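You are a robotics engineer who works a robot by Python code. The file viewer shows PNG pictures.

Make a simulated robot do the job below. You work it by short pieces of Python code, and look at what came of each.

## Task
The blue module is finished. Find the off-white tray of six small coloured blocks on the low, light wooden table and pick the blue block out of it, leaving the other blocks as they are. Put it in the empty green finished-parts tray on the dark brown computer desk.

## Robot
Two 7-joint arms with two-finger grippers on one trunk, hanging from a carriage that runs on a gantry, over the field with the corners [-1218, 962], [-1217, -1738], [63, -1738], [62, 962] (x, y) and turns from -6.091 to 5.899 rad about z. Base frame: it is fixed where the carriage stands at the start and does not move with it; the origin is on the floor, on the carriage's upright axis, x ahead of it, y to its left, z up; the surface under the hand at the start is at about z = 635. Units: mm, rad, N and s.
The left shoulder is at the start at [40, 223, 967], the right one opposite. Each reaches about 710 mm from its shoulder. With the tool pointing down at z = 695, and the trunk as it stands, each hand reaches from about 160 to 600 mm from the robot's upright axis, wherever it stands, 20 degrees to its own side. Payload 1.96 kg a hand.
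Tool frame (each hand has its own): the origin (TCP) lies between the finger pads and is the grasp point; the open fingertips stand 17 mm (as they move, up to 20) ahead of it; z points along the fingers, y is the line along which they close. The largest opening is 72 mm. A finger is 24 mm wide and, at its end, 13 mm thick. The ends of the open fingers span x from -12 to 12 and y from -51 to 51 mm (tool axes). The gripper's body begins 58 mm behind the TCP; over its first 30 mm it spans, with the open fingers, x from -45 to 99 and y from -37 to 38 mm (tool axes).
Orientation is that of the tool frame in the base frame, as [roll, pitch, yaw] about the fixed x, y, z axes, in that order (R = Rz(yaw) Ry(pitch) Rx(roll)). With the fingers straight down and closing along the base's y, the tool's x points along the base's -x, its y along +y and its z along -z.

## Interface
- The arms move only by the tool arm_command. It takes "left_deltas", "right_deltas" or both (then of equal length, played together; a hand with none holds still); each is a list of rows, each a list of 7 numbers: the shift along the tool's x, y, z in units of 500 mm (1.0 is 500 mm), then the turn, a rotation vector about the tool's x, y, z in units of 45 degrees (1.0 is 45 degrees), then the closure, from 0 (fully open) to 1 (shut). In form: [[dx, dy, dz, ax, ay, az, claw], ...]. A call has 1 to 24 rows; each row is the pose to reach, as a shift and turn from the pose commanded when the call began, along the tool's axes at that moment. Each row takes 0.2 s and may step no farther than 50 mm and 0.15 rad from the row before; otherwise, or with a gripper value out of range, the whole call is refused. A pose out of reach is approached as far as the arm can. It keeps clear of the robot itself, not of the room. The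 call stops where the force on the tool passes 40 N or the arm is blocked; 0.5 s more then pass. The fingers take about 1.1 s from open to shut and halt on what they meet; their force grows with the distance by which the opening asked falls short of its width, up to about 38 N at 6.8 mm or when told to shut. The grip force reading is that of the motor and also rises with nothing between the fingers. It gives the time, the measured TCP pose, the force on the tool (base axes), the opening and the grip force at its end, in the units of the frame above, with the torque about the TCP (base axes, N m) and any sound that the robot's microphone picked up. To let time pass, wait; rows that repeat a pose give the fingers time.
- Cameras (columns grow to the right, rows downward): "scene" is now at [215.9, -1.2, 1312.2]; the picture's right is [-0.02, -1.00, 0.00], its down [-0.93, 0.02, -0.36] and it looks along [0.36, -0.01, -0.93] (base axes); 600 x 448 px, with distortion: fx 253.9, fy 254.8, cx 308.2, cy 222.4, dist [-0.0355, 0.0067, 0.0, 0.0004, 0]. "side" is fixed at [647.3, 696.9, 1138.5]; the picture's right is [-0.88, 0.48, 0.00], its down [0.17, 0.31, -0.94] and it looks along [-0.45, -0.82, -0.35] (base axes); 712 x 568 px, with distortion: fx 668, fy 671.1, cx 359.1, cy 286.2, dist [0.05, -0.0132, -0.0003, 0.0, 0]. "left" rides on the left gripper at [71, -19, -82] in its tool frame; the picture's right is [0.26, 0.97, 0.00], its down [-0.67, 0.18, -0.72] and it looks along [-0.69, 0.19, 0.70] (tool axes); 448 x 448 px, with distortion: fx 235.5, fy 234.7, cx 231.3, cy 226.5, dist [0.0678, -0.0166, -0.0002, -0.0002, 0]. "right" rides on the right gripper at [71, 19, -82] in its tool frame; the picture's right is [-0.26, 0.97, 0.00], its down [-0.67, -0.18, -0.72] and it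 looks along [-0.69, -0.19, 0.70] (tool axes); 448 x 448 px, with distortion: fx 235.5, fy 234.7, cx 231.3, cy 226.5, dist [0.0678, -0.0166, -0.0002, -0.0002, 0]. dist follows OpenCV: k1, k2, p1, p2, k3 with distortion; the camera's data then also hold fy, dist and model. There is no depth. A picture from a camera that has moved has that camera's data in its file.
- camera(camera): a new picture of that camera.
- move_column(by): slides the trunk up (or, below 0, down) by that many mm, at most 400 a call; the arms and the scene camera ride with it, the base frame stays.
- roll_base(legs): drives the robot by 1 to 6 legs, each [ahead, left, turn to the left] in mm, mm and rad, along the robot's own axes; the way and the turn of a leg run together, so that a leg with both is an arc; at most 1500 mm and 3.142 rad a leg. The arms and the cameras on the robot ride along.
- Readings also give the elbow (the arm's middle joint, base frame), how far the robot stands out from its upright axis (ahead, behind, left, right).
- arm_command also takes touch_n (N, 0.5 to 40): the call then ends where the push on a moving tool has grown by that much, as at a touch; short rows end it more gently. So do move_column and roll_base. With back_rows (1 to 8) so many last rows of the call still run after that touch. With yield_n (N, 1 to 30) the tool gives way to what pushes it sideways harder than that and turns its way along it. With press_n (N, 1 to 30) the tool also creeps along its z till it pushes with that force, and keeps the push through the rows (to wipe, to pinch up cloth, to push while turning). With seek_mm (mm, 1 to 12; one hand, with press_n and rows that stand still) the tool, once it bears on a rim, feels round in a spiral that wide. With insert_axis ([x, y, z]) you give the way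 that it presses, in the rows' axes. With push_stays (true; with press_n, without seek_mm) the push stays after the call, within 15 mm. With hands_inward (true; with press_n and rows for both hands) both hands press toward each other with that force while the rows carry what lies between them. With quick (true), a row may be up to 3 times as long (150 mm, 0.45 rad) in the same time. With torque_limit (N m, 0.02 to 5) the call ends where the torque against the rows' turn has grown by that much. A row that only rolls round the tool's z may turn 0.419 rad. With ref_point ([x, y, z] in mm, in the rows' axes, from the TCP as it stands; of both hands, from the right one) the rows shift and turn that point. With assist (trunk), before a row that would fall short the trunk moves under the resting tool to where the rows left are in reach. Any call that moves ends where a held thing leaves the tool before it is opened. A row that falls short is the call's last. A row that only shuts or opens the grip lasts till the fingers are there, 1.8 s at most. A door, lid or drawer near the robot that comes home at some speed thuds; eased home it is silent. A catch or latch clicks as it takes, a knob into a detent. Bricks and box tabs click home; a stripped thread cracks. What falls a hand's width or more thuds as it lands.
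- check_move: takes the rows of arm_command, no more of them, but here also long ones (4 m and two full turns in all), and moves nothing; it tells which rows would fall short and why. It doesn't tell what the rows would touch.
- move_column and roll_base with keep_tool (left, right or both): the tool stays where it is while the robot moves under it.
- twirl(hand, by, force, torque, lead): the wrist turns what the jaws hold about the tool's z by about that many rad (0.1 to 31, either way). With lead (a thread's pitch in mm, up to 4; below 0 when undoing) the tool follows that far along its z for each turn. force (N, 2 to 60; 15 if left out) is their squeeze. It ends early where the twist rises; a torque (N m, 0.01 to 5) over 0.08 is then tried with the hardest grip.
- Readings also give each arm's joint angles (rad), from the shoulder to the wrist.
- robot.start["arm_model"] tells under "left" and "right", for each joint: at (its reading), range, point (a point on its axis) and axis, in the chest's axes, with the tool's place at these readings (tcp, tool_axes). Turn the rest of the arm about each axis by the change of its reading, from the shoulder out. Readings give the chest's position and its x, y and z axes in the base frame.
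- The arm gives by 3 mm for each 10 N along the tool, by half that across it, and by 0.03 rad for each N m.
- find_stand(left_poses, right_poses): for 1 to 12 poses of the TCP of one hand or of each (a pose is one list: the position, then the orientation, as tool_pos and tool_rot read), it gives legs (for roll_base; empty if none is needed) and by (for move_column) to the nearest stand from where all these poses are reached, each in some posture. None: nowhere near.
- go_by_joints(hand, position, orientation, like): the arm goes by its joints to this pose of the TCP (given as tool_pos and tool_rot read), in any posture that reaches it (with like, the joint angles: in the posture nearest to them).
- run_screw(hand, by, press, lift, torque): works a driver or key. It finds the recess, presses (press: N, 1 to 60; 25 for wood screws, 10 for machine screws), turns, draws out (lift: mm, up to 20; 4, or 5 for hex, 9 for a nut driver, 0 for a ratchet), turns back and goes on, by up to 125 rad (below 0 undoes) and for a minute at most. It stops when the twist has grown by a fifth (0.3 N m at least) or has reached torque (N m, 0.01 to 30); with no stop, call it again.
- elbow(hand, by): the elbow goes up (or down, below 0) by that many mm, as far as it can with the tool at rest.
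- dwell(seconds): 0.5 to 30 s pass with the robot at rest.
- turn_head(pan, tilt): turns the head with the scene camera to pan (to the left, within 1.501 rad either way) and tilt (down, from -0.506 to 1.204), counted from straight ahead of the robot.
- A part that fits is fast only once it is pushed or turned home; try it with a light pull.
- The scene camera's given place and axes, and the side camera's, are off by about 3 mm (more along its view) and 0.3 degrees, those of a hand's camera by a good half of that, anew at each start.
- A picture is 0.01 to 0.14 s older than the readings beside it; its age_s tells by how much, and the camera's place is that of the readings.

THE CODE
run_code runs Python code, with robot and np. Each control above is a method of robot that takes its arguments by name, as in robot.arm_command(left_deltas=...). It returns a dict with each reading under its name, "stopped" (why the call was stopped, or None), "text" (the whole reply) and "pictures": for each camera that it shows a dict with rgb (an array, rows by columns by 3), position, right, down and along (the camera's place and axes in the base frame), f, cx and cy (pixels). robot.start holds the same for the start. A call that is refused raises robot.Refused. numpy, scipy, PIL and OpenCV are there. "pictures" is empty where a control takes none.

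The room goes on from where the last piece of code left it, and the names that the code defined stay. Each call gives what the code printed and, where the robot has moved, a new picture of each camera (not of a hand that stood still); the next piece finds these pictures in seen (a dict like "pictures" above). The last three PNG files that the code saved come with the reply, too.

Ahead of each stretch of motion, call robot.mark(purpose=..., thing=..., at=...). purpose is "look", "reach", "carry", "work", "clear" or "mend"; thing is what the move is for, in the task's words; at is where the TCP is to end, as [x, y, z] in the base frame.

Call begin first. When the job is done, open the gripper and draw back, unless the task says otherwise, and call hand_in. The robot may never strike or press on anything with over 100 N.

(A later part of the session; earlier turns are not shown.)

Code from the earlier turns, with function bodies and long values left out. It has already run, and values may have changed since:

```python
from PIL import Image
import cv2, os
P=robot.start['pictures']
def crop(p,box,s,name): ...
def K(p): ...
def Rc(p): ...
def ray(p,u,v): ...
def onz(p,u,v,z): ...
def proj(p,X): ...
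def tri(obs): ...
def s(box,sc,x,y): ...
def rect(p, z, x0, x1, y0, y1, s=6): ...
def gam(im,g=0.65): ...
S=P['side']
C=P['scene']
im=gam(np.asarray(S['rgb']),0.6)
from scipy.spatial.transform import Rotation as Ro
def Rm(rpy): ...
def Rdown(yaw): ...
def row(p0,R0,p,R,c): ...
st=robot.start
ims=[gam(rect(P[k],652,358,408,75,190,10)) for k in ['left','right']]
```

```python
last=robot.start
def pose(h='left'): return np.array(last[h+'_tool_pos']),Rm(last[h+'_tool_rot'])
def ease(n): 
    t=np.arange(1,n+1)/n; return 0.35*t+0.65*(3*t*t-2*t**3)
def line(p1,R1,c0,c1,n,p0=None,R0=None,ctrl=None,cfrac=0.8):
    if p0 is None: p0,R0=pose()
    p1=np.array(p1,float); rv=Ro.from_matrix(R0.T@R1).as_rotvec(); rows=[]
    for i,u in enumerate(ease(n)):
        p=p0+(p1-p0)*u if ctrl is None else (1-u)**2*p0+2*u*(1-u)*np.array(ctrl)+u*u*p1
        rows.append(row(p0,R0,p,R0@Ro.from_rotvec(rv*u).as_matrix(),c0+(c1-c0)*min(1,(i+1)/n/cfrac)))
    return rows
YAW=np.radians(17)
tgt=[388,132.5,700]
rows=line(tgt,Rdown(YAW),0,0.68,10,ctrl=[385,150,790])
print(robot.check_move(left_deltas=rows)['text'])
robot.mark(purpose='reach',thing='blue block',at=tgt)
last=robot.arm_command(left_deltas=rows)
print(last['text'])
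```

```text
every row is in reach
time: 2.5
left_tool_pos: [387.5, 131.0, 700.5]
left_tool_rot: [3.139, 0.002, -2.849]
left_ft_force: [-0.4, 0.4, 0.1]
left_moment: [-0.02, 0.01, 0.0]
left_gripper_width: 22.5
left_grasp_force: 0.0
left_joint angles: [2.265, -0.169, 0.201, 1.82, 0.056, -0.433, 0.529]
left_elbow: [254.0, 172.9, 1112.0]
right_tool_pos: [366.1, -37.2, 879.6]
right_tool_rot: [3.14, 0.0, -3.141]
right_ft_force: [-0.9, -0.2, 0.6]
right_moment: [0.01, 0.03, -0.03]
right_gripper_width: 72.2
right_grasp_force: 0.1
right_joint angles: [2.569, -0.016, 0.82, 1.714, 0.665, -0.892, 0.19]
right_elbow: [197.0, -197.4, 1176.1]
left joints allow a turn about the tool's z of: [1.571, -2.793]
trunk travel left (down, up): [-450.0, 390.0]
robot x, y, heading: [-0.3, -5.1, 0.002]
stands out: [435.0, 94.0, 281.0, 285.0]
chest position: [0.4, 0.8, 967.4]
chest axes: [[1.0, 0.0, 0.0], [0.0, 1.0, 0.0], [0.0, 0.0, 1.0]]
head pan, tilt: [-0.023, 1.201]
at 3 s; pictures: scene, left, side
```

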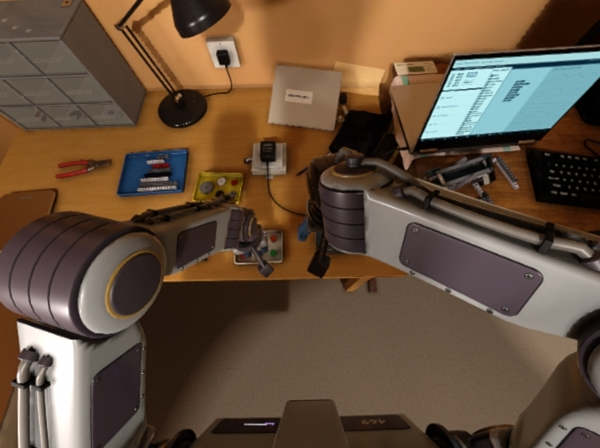

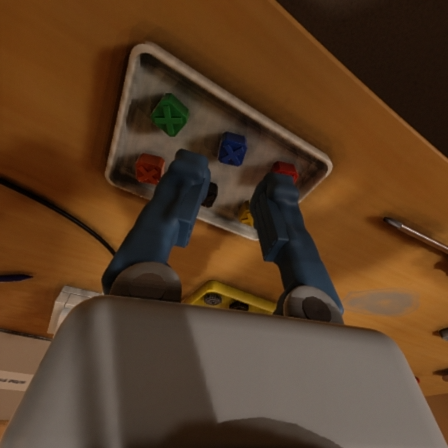

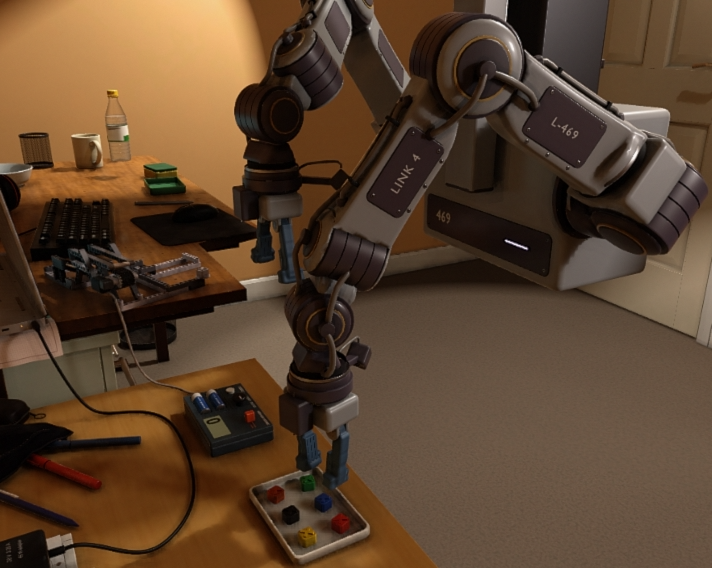

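```python
L1=seen['left'];S1=seen['side']
print(L1['position'])
def show(p,box,sc,name,pts=(),lines=(),g=0.6):
    im=gam(np.asarray(p['rgb']),g)[box[1]:box[3],box[0]:box[2]]
    im=cv2.resize(im,None,fx=sc,fy=sc,interpolation=cv2.INTER_CUBIC)
    f=lambda X:tuple(int(round(a)) for a in ((proj(p,X)[0]-box[:2]+.5)*sc-.5))
    for X in pts: cv2.circle(im,f(X),3,(255,0,255),-1)
    for A,B in lines: cv2.line(im,f(A),f(B),(0,255,255),1)
    Image.fromarray(im).save(name)
p0,R0=pose()
def tips(p0,R0,w,zz=20,th=13):
    Ls=[]
    for sg in(1,-1):
        c=[p0+R0@np.array([a,sg*b,zz]) for a,b in[(-12,w/2),(12,w/2),(12,w/2+th),(-12,w/2+th)]]
        Ls+=[(c[i],c[(i+1)%4]) for i in range(4)]
    return Ls
show(L1,(140,80,320,260),6,'a.png',[p0],tips(p0,R0,22.5))
show(S1,(270,420,380,550),8,'b.png',[p0],tips(p0,R0,22.5))
Image.fromarray(gam(rect(L1,652,355,415,75,190,10))).save('c.png')
```

```text
[326.5  91.9 781.9]
at 3 s; pictures: a.png, b.png, c.png
```

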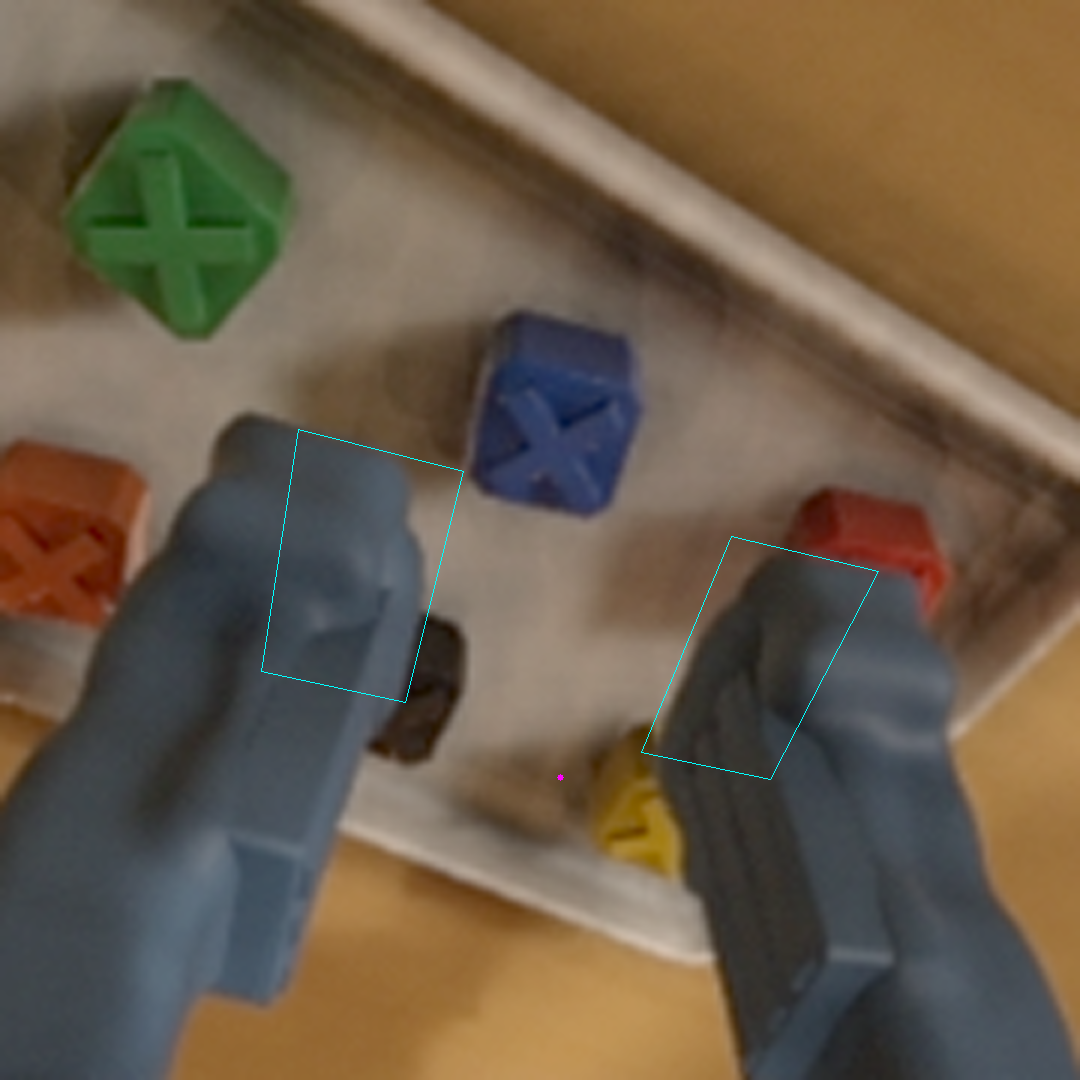

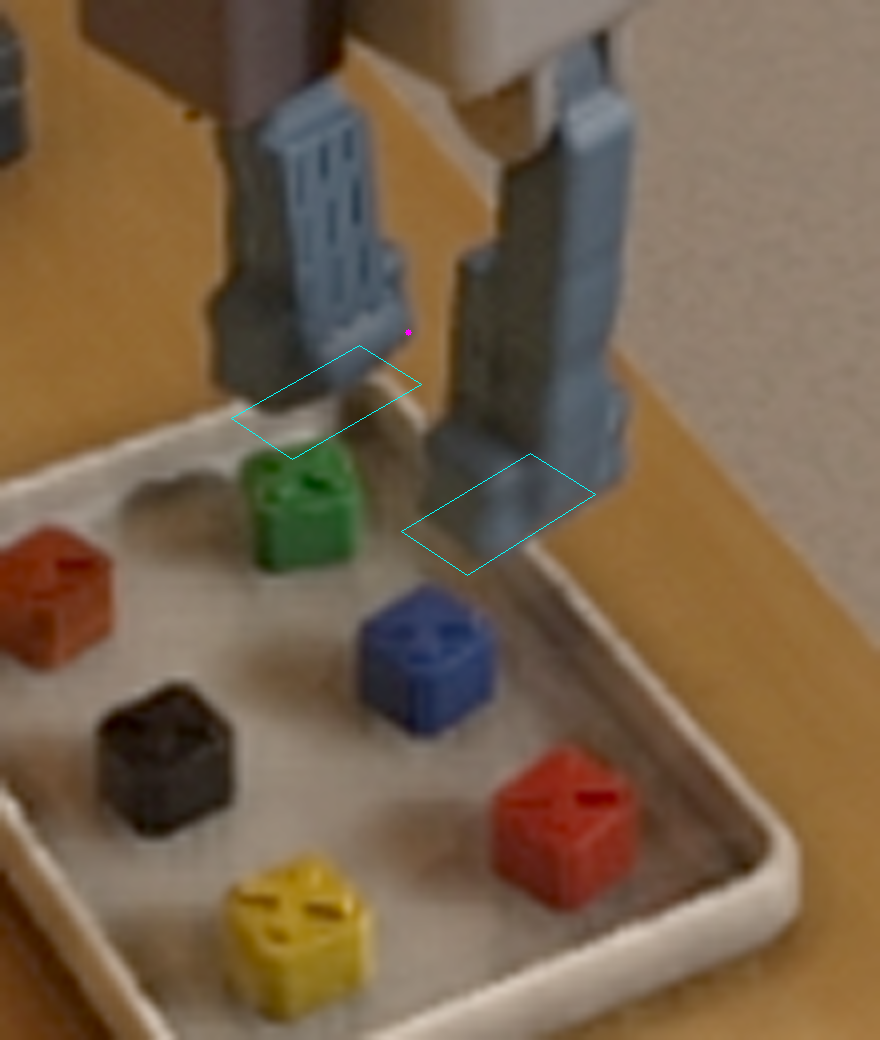

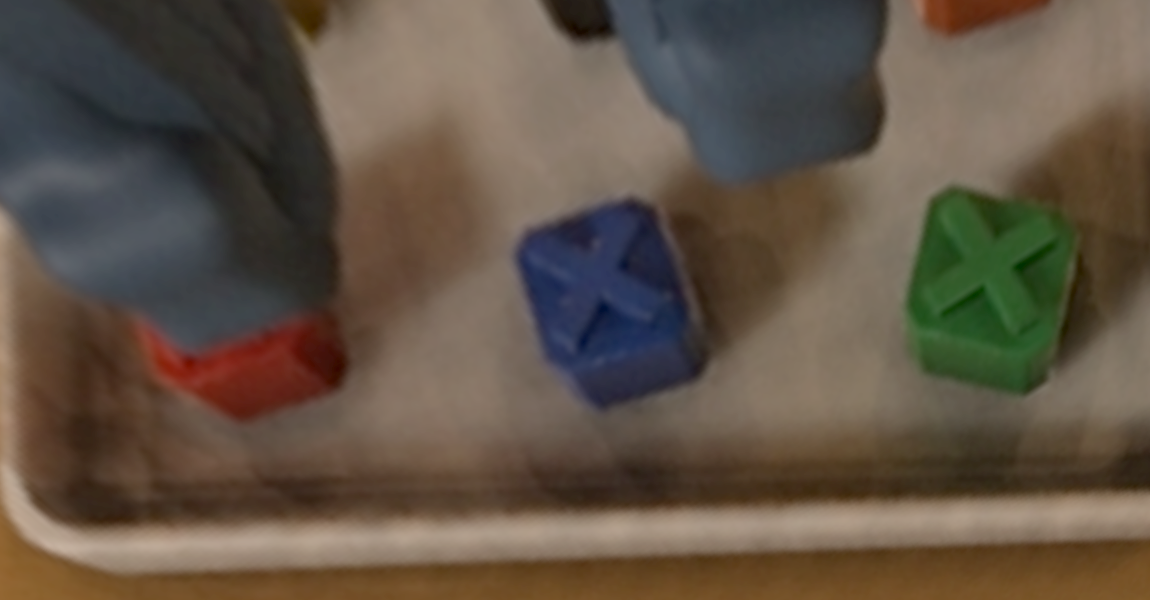

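```python
def rect_tool(p,p0,R0,xp,s=10):
    zs=np.arange(-35,30,1/s); ys=np.arange(-45,45,1/s)
    Z,Y=np.meshgrid(zs,ys,indexing='ij')
    W=p0+np.c_[np.full(Z.size,xp),Y.ravel(),Z.ravel()]@R0.T
    uv=proj(p,W).reshape(*Z.shape,2).astype(np.float32)
    im=gam(cv2.remap(np.asarray(p['rgb']).astype(np.uint8),uv[...,0],uv[...,1],cv2.INTER_CUBIC),.5).copy()
    for y in range(-40,41,10): cv2.line(im,(int((y+45)*s),0),(int((y+45)*s),im.shape[0]),(0,255,255) if y else (255,0,255),1)
    for z in range(-30,30,10): cv2.line(im,(0,int((z+35)*s)),(20,int((z+35)*s)),(0,255,255),1)
    return im
Image.fromarray(rect_tool(L1,p0,R0,12)).save('a.png')
b=(140,80)
for nm,a,c in [('blue',(552,440),(426,636)),('green',(172,246),(301,478)),('orange',(52,570),(48,572))]:
    print(nm,tri([(L1,*s(b,6,*a)),(S1,*s((270,420),8,*c))]))
print('blue 2 left',tri([(L1,*s(b,6,552,440)),(P['left'],*s((0,0),7,482,298))]))
print('blue L+R',tri([(L1,*s(b,6,552,440)),(P['right'],*s((310,0),7,612,287))]))
for a,c in [((305,858),(828,955)),((232,842),(890,958))]:
    o,d1=ray(L1,*s(b,6,*a));o,d2=ray(L1,*s(b,6,*c));o=R0.T@(o-p0);d1=R0.T@d1;d2=R0.T@d2
    d1/=-d1[0];d2/=-d2[0];t=-2*o[1]/(d1[1]+d2[1]);print(o,o+t*d1,o+t*d2)
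```

```text
blue (array([386.52238885, 130.61360762, 650.23029795]), [array([ 1.3, -0.7]), array([-0.7, -0.2])])
green (array([388.0797496 ,  91.72528966, 651.86353496]), [array([ 1.5, -0.7]), array([-0.7, -0.3])])
orange (array([427.84010519,  93.01501939, 651.05213696]), [array([ 0.9, -0.4]), array([-0.4, -0.3])])
blue 2 left (array([387.66911283, 131.43206651, 646.4281703 ]), [array([ 1.4, -1.7]), array([-0.2,  1.3])])
blue L+R (array([381.29743295, 126.32059776, 662.04095303]), [array([-0.2, -1.2]), array([0.4, 0.5])])
[ 69.522351   -19.6321775  -81.59038129] [  3.62520923 -18.06452172 -17.19965984] [  3.62520923  18.06452172 -17.11375665]
[ 69.522351   -19.6321775  -81.59038129] [  3.81042708 -22.707217   -17.17434914] [  3.81042708  22.707217   -16.46517248]
at 3 s; pictures: a.png
```

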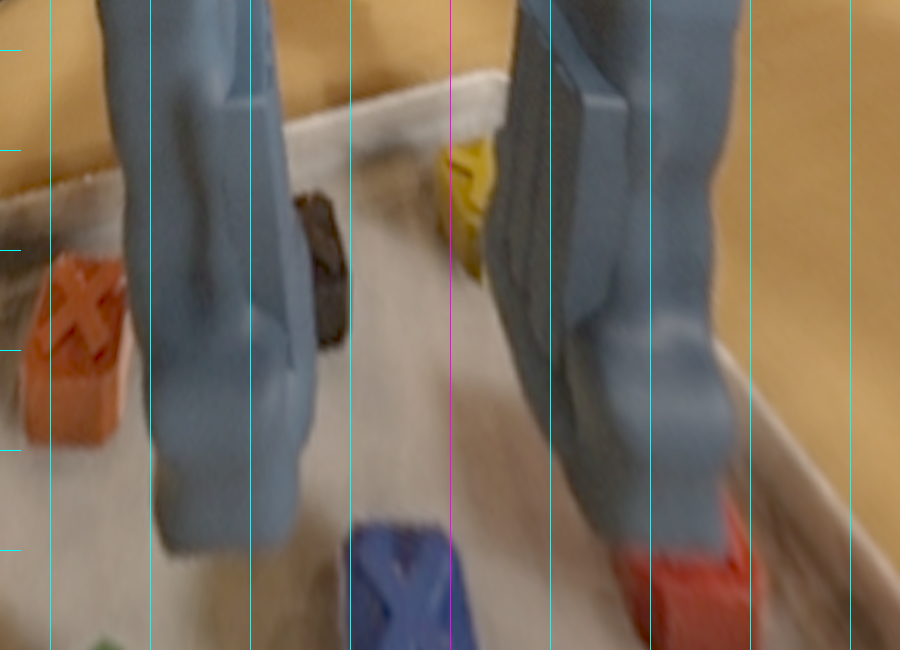

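```python
YAW=np.radians(20)
tgt=[387.6,131.9,660.2]
rows=line(tgt,Rdown(YAW),0.68,0.68,6,ctrl=[387.6,131.9,685])
robot.mark(purpose='reach',thing='blue block',at=tgt)
last=robot.arm_command(left_deltas=rows,touch_n=4)
print(last['stopped'],[(k,last[k]) for k in('left_tool_pos','left_tool_rot','left_ft_force','left_gripper_width')])
L2=robot.camera(camera='left')['pictures']['left'];S2=robot.camera(camera='side')['pictures']['side']
show(L2,(140,100,320,280),5,'a.png');show(S2,(260,440,380,565),7,'b.png')
```

```text
None [('left_tool_pos', [387.9, 133.7, 659.4]), ('left_tool_rot', [-3.135, -0.003, -2.792]), ('left_ft_force', [-0.6, -0.8, -0.8]), ('left_gripper_width', 22.5)]
at 5 s; pictures: scene, left, side, a.png, b.png
```

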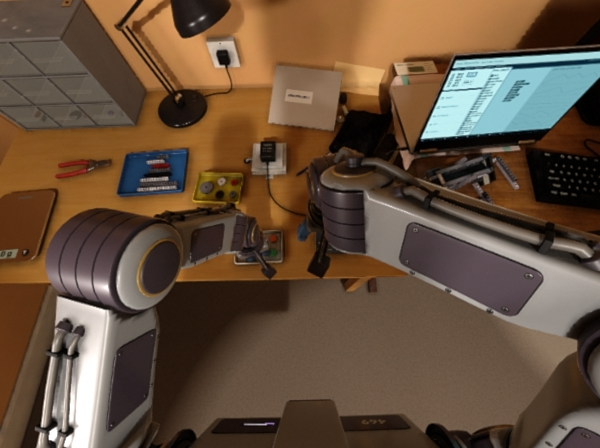

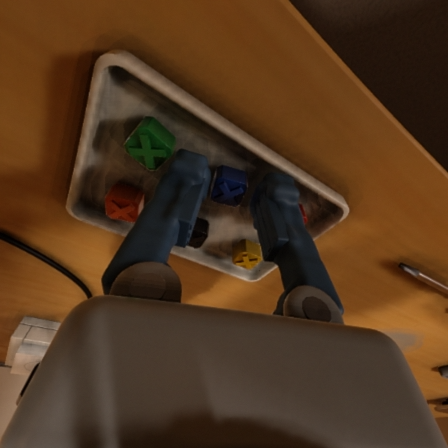

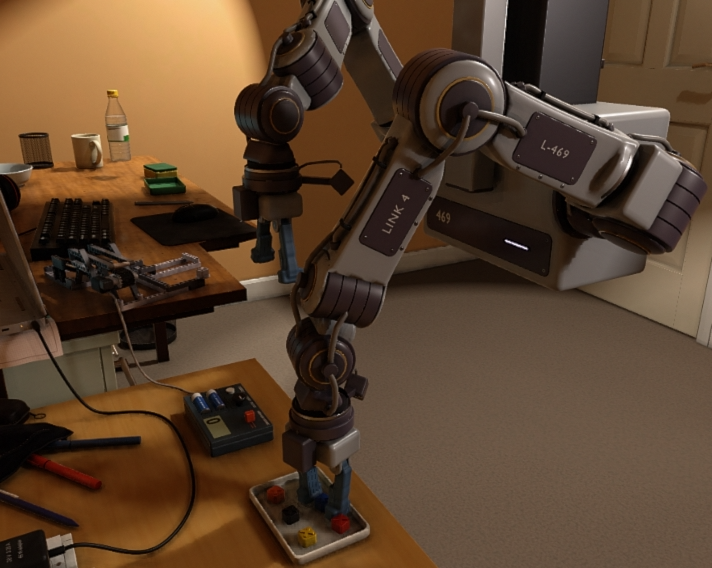

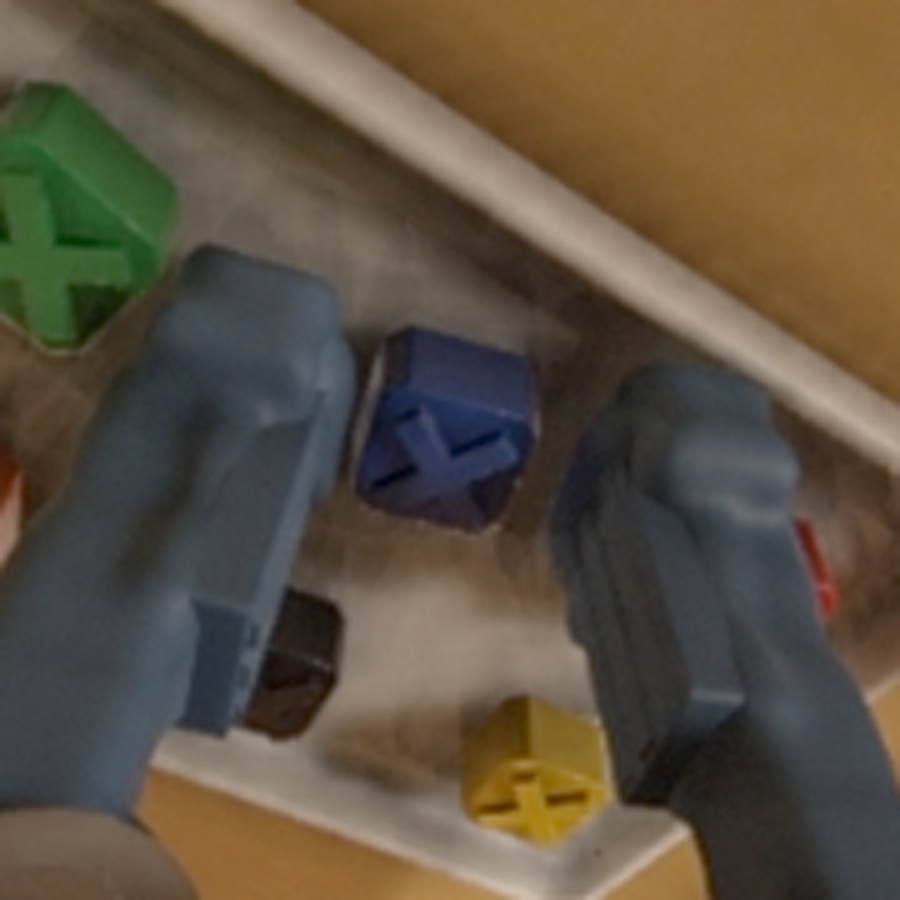

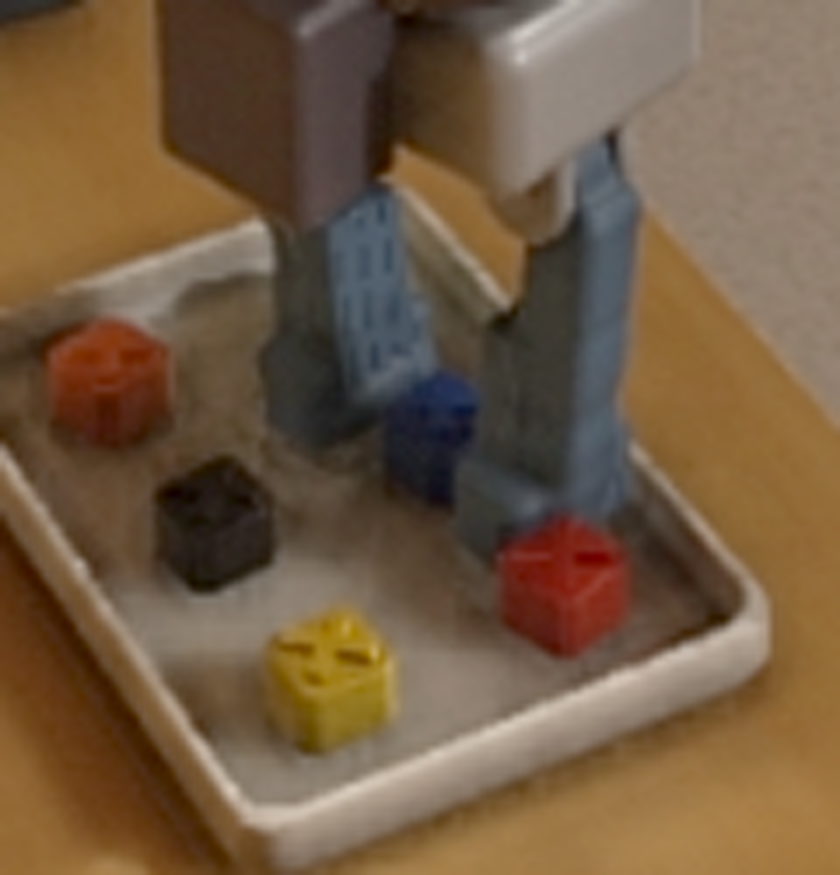

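```python
G=0.88
robot.mark(purpose='reach',thing='blue block',at=[387.6,132.5,659.5])
last=robot.arm_command(left_deltas=[[0,0,0,0,0,0,G]])
print(last['stopped'],[(k,last[k]) for k in('left_tool_pos','left_ft_force','left_gripper_width','left_grasp_force')])
Lg=last['pictures'].get('left'); zg=last['left_tool_pos'][2]
if 9.5<last['left_gripper_width']<17 and last['left_grasp_force']>6:
    p0,R0=pose(); R1=Rdown(np.radians(5)); p1=np.array([365,190,885.])
    rv=Ro.from_matrix(R0.T@R1).as_rotvec(); rows=[]
    for z in [5,17,38,66,99,133,165,193,214,225.5]:
        u=np.clip((z-38)/(225.5-38),0,1); u=u*u*(3-2*u)*.5+.5*u*u
        p=np.r_[p0[:2]+(p1[:2]-p0[:2])*u,p0[2]+z]
        rows.append(row(p0,R0,p,R0@Ro.from_rotvec(rv*u).as_matrix(),G))
    print(robot.check_move(left_deltas=rows)['text'])
    robot.mark(purpose='carry',thing='blue block',at=p1.tolist())
    last=robot.arm_command(left_deltas=rows)
    print(last['text'])
    show(last['pictures']['left'],(140,100,320,280),5,'a.png');show(last['pictures']['side'],(230,450,390,568),6,'b.png')
```

```text
None [('left_tool_pos', [387.9, 133.5, 659.2]), ('left_ft_force', [-0.8, 0.1, -0.3]), ('left_gripper_width', 16.0), ('left_grasp_force', 33.9)]
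every row is in reach
time: 8.5
left_tool_pos: [365.1, 189.0, 885.7]
left_tool_rot: [3.141, -0.001, -3.052]
left_ft_force: [1.3, -0.6, 0.0]
left_moment: [0.01, -0.03, -0.02]
left_gripper_width: 16.0
left_grasp_force: 38.2
left_joint angles: [2.866, -0.031, 0.101, 1.979, 0.0, -0.885, 0.195]
left_elbow: [137.9, 213.3, 1208.4]
right_tool_pos: [366.1, -37.2, 879.6]
right_tool_rot: [3.14, 0.0, -3.141]
right_ft_force: [0.0, 0.1, 0.7]
right_moment: [0.0, 0.01, 0.02]
right_gripper_width: 72.2
right_grasp_force: 0.1
right_joint angles: [2.569, -0.014, 0.82, 1.714, 0.665, -0.892, 0.19]
right_elbow: [196.6, -199.9, 1177.7]
left joints allow a turn about the tool's z of: [2.094, -3.142]
trunk travel left (down, up): [-450.0, 390.0]
robot x, y, heading: [-0.3, -5.1, 0.002]
stands out: [411.0, 94.0, 275.0, 285.0]
chest position: [0.4, 0.8, 967.4]
chest axes: [[1.0, 0.0, 0.0], [0.0, 1.0, 0.0], [0.0, 0.0, 1.0]]
head pan, tilt: [-0.023, 1.201]
Traceback (most recent call last):
  File "code10", line 18, in <module>
    show(last['pictures']['left'],(140,100,320,280),5,'a.png');show(last['pictures']['side'],(230,450,390,568),6,'b.png')
         ~~~~~~~~~~~~~~~~^^^^^^^^
KeyError: 'left'
at 8 s; pictures: scene, left, side
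```

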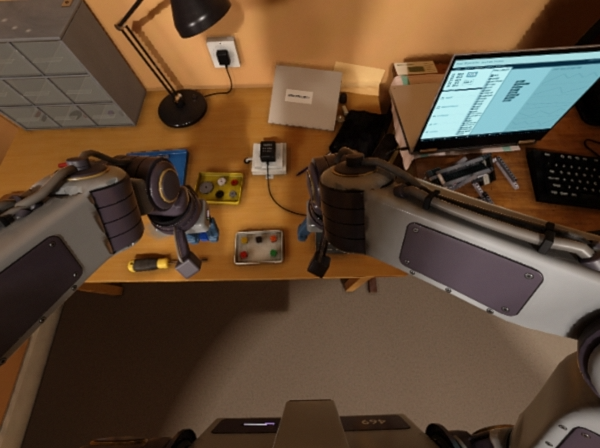

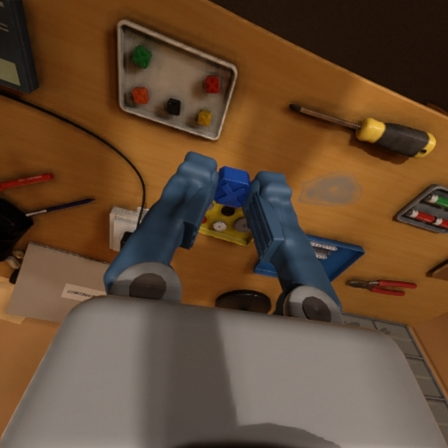

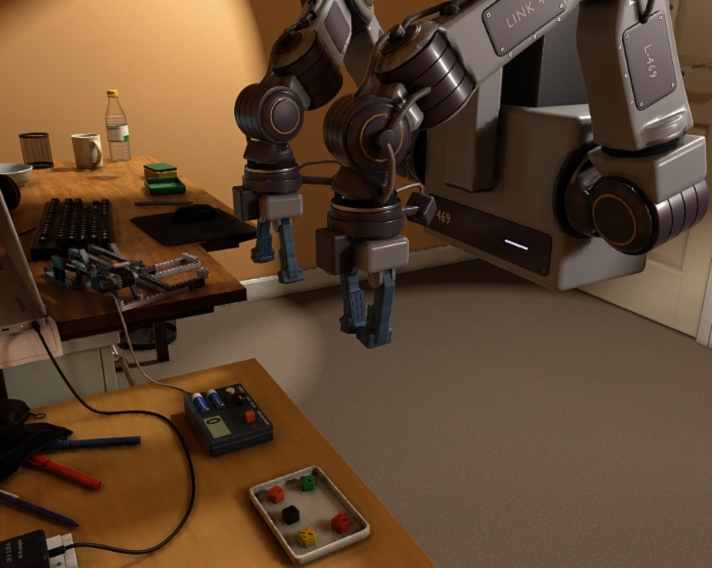

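```python
show(seen['left'],(140,100,320,280),5,'a.png')
a=gam(np.asarray(P['side']['rgb']))[450:568,230:390];b=gam(np.asarray(seen['side']['rgb']))[450:568,230:390]
Image.fromarray(cv2.resize(np.hstack([a,b]),None,fx=4,fy=4,interpolation=cv2.INTER_CUBIC)).save('b.png')
def ony(p,u,v,y):
    o,d=ray(p,u,v); return (o+d*(y-o[1])/d[1]).round()
for nm,uv in [('lego hi1',(70,249)),('lego hi2',(91,244)),('lego hi3',(112,243)),('lego4',(185,253)),('lego5',(130,262))]:
    print(nm,[ony(S,*uv,y) for y in(-300,-400,-500)])
print('bottle top',ony(S,112,90,-1540),'mug top',onz(S,88,168,755).round(),ony(S,88,134,-1380))
print('tray rim',[onz(S,*s((120,145),12,*uv),772).round() for uv in [(288,410),(685,385),(790,495),(365,530)]])
print('trunk corner',[ony(S,557,290,y) for y in (100,130,160)])
```

```text
lego hi1 [array([ 571., -300.,  851.]), array([ 564., -400.,  822.]), array([ 556., -500.,  794.])]
lego hi2 [array([ 543., -300.,  855.]), array([ 532., -400.,  826.]), array([ 522., -500.,  798.])]
lego hi3 [array([ 515., -300.,  852.]), array([ 501., -400.,  823.]), array([ 488., -500.,  795.])]
lego4 [array([ 411., -300.,  821.]), array([ 388., -400.,  789.]), array([ 364., -500.,  757.])]
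lego5 [array([ 493., -300.,  820.]), array([ 478., -400.,  788.]), array([ 463., -500.,  756.])]
bottle top [  288. -1540.   971.] mug top [  397. -1472.   755.] [  394. -1380.   866.]
tray rim [array([  300., -1150.,   772.]), array([  215., -1138.,   772.]), array([  225., -1011.,   772.]), array([  313., -1018.,   772.])]
trunk corner [array([ 27., 100., 824.]), array([ 59., 130., 840.]), array([ 90., 160., 856.])]
at 8 s; pictures: a.png, b.png
```

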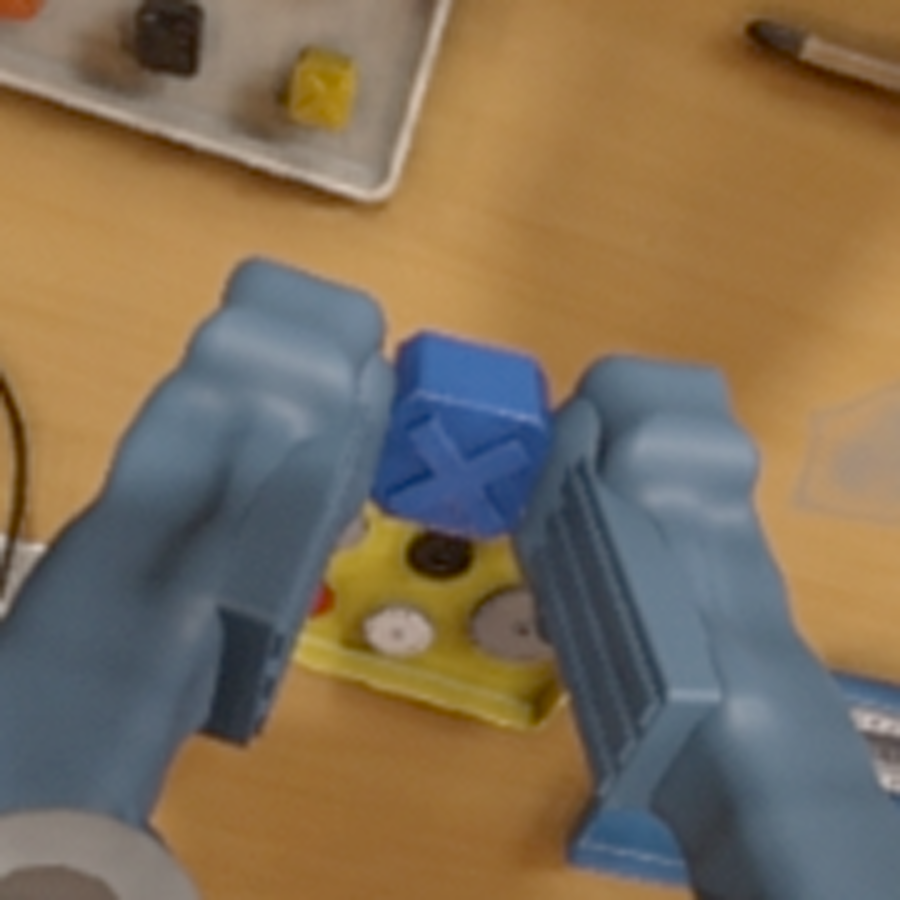

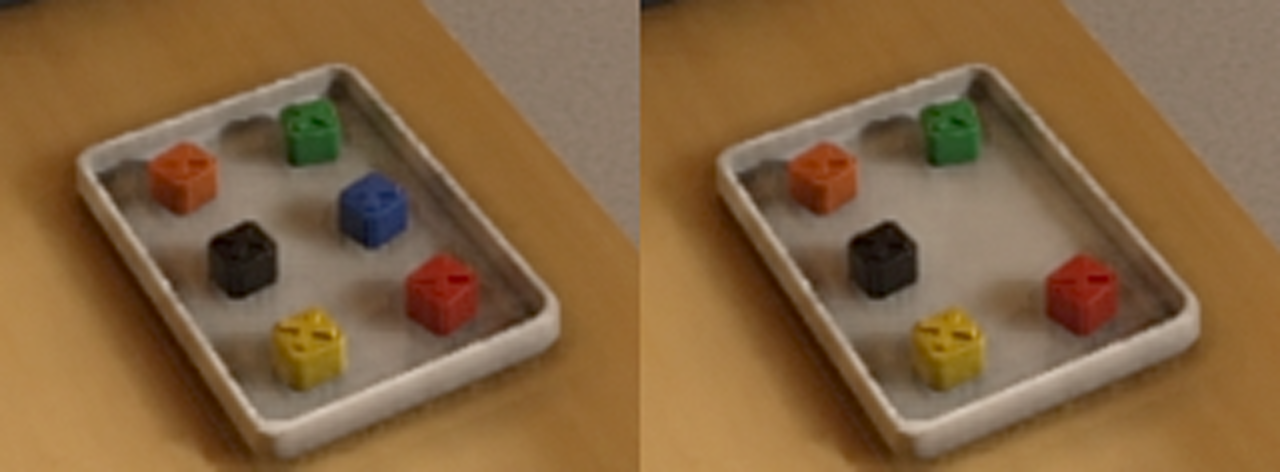

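```python
robot.mark(purpose='carry',thing='blue block',at=[265,-1065,885])
last=robot.roll_base(legs=[[-102,-1254,0]])
print(last['text'])
```

```text
time: 14.0
left_tool_pos: [292.8, -701.2, 885.5]
left_tool_rot: [3.141, -0.001, -3.052]
left_ft_force: [1.0, -1.2, 0.1]
left_moment: [-0.02, 0.01, 0.02]
left_gripper_width: 8.0
left_grasp_force: 0.0
left_joint angles: [2.866, -0.031, 0.099, 1.979, 0.0, -0.885, 0.194]
left_elbow: [63.7, -677.6, 1209.7]
right_tool_pos: [292.0, -928.3, 879.4]
right_tool_rot: [3.14, 0.0, -3.141]
right_ft_force: [-0.3, -1.0, 0.8]
right_moment: [-0.02, -0.01, 0.0]
right_gripper_width: 72.2
right_grasp_force: 0.1
right_joint angles: [2.569, -0.016, 0.82, 1.714, 0.665, -0.892, 0.19]
right_elbow: [124.8, -1088.4, 1176.5]
trunk travel left (down, up): [-450.0, 390.0]
robot x, y, heading: [-72.6, -892.1, -0.002]
stands out: [412.0, 94.0, 275.0, 285.0]
chest position: [-72.8, -889.4, 966.8]
chest axes: [[1.0, -0.0002, 0.0], [0.0002, 1.0, 0.0001], [0.0, -0.0001, 1.0]]
head pan, tilt: [-0.023, 1.201]
heard: thud
stopped in leg 1: the held thing left the tool; the commanded pose is now the measured one
at 14 s; pictures: scene, right, left, side
```

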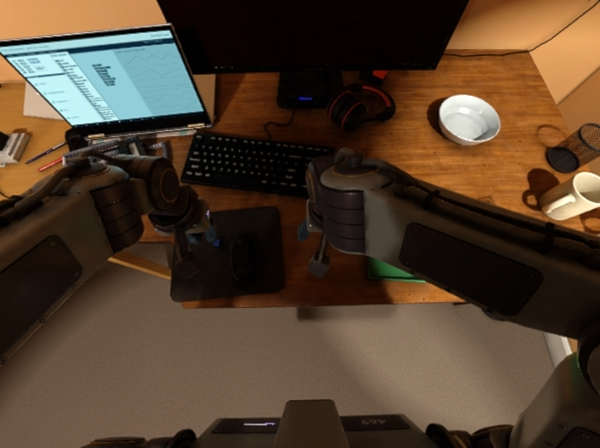

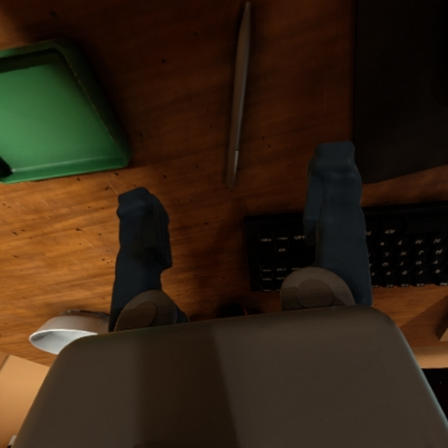

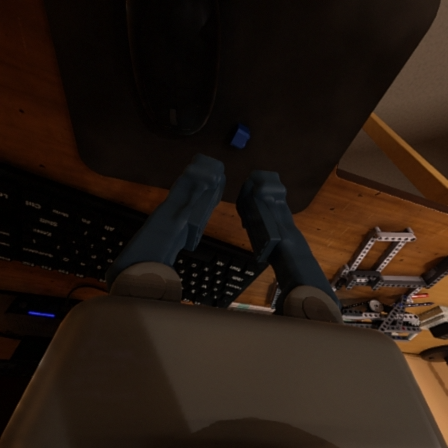

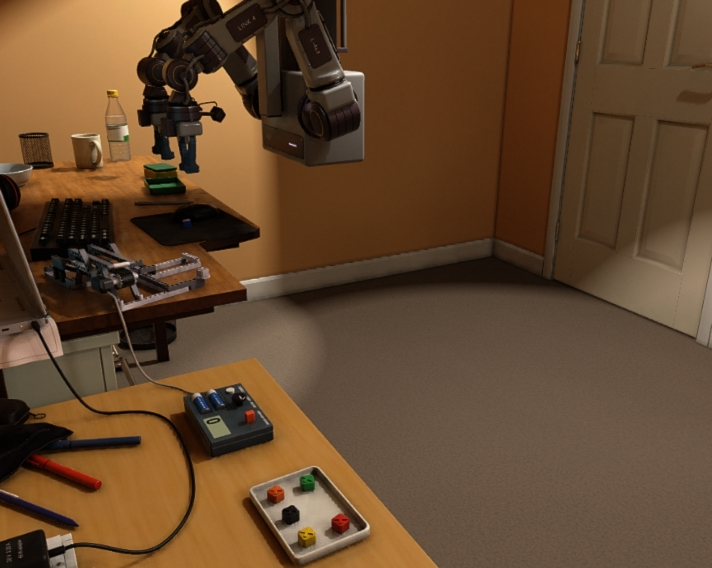

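```python
L3=seen['left'];S3=seen['side'];C3=seen['scene'];R3=seen['right']
show(L3,(190,90,290,190),10,'a.png',g=.45)
show(S3,(150,190,240,250),12,'b.png',g=.45)
show(C3,(160,190,300,310),8,'c.png',g=.45)
print(L3['position'],C3['position'])
```

```text
[ 225.2 -727.4  965.6] [ 142.9 -891.1 1312.2]
at 14 s; pictures: a.png, b.png, c.png
```

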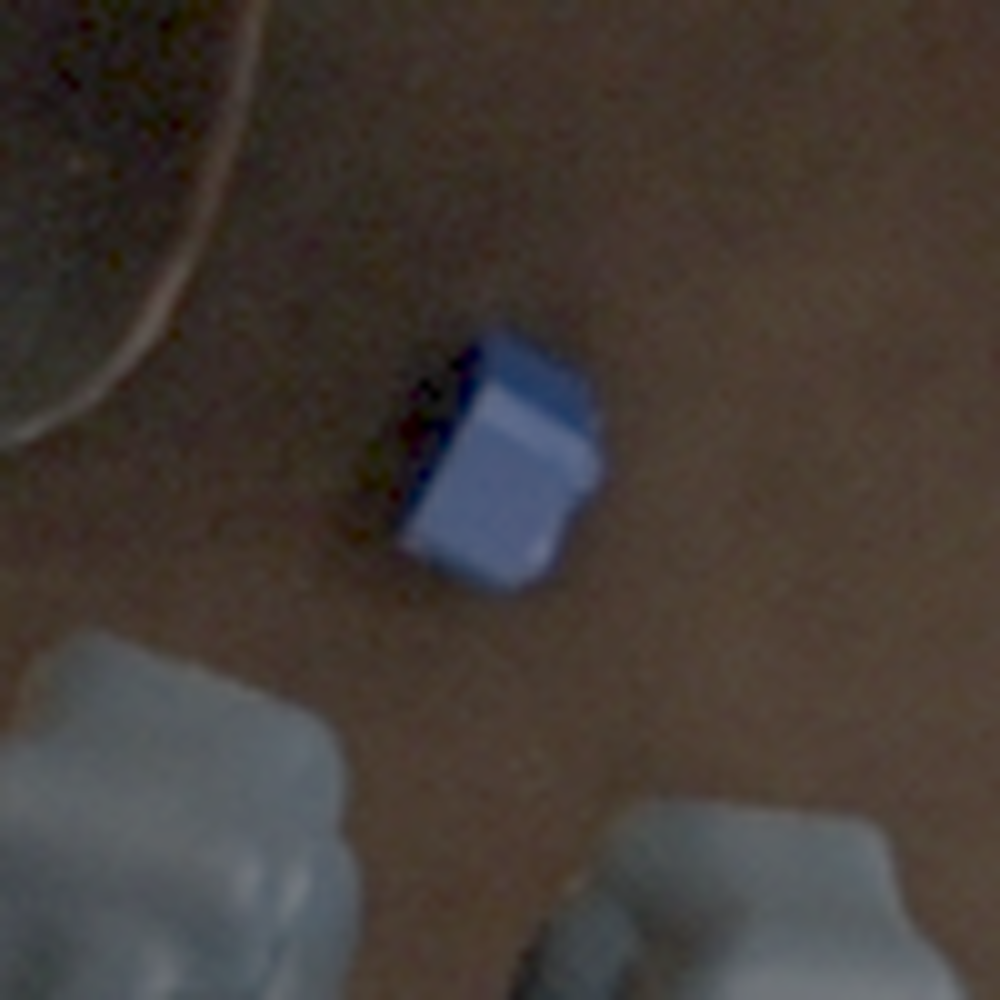

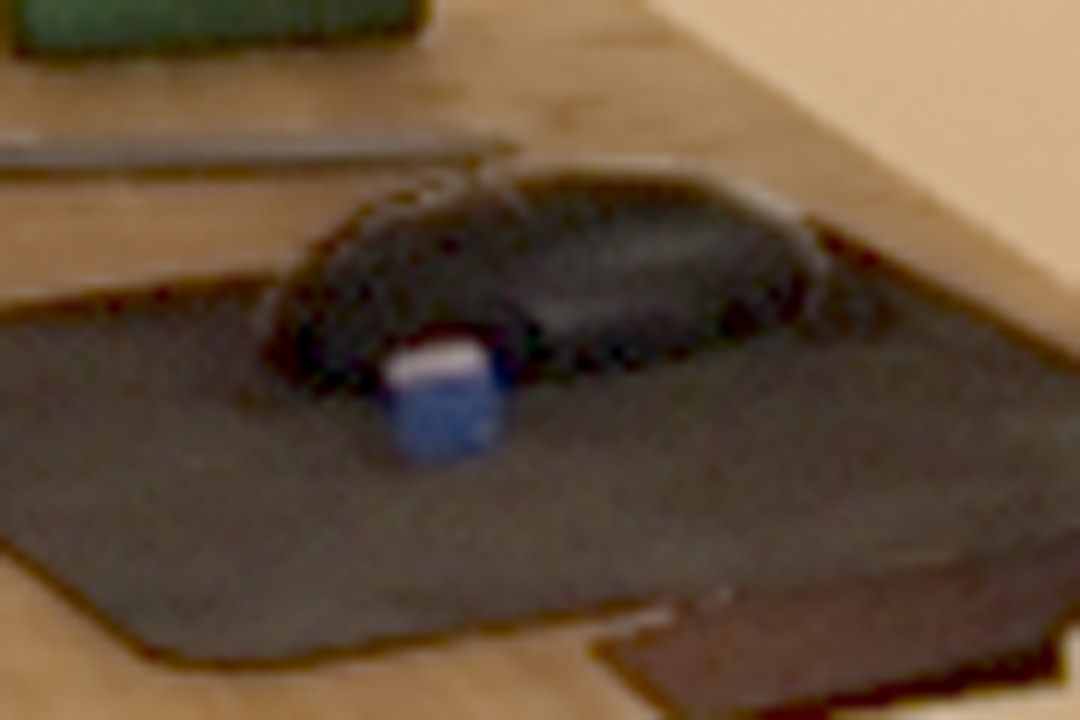

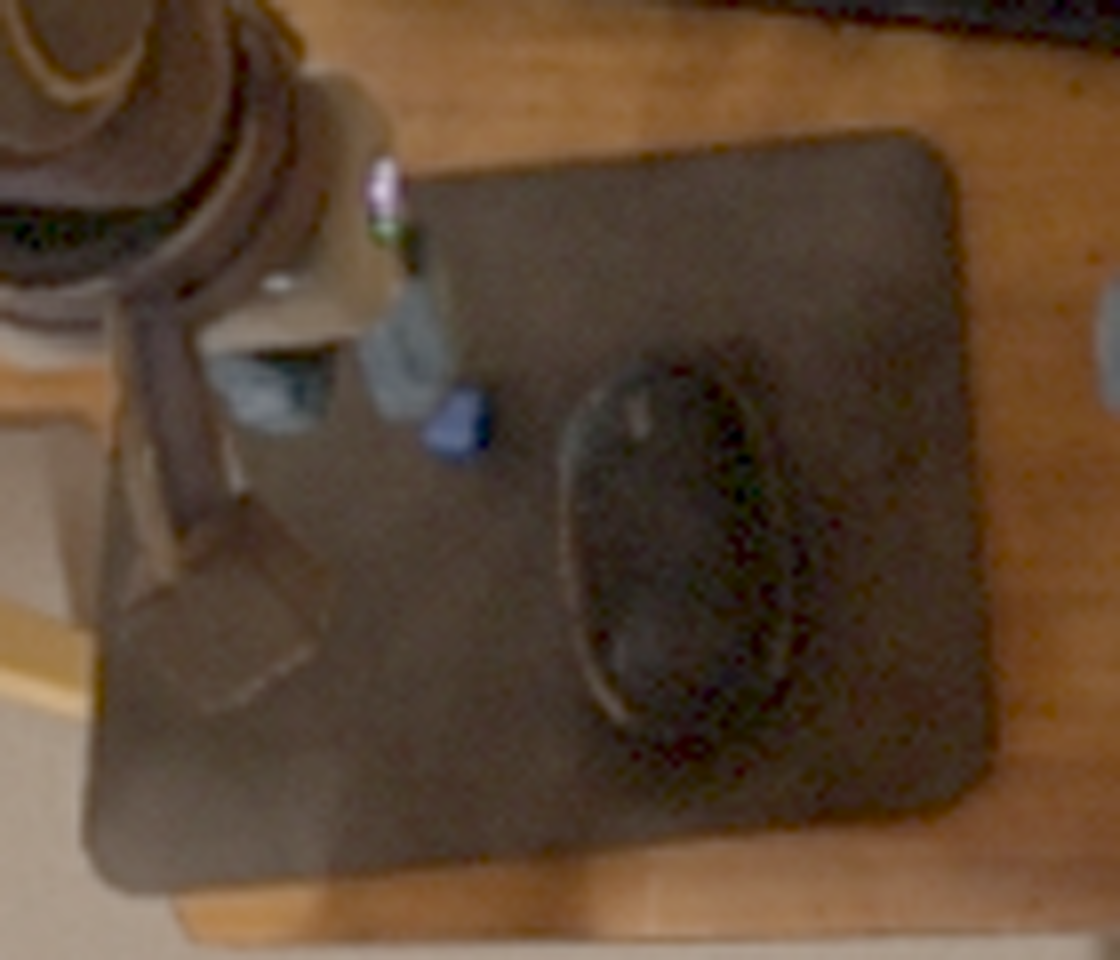

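```python
B,e=tri([(L3,*s((190,90),10,502,462)),(S3,*s((150,190),12,445,403)),(C3,*s((160,190),8,458,426))]);print(B,e)
print('L+C',tri([(L3,*s((190,90),10,502,462)),(C3,*s((160,190),8,458,426))]))
print('L+S',tri([(L3,*s((190,90),10,502,462)),(S3,*s((150,190),12,445,403))]))
Image.fromarray(gam(rect(L3,B[2]+7,B[0]-50,B[0]+40,B[1]-70,B[1]+50,9),.45)).save('a.png')
show(R3,(0,20,150,200),6,'b.png',g=.55)
show(C3,(350,230,450,300),10,'c.png',g=.55)
print('pen tip',tri([(R3,231,188),(S3,*s((0,80),4,541,494))]))
print('pad corner',tri([(L3,85,165),(C3,*s((160,190),8,935,145))]))
```

```text
[ 310.82184379 -687.56569333  762.45896089] [array([-0.5,  0.5]), array([-0.2, -0. ]), array([-0.2,  0.4])]
L+C (array([ 313.43879655, -685.79007356,  755.96387894]), [array([0.1, 0.6]), array([0.1, 0.2])])
L+S (array([ 310.30417936, -687.35198006,  762.45823722]), [array([-0.,  0.]), array([ 0., -0.])])
pen tip (array([ 365.49096734, -947.6947021 ,  756.39800987]), [array([ 0. , -0.5]), array([-0.2, -0.1])])
pad corner (array([ 400.87850172, -820.04350296,  749.01723984]), [array([0.5, 1. ]), array([0.2, 0.4])])
at 14 s; pictures: a.png, b.png, c.png
```

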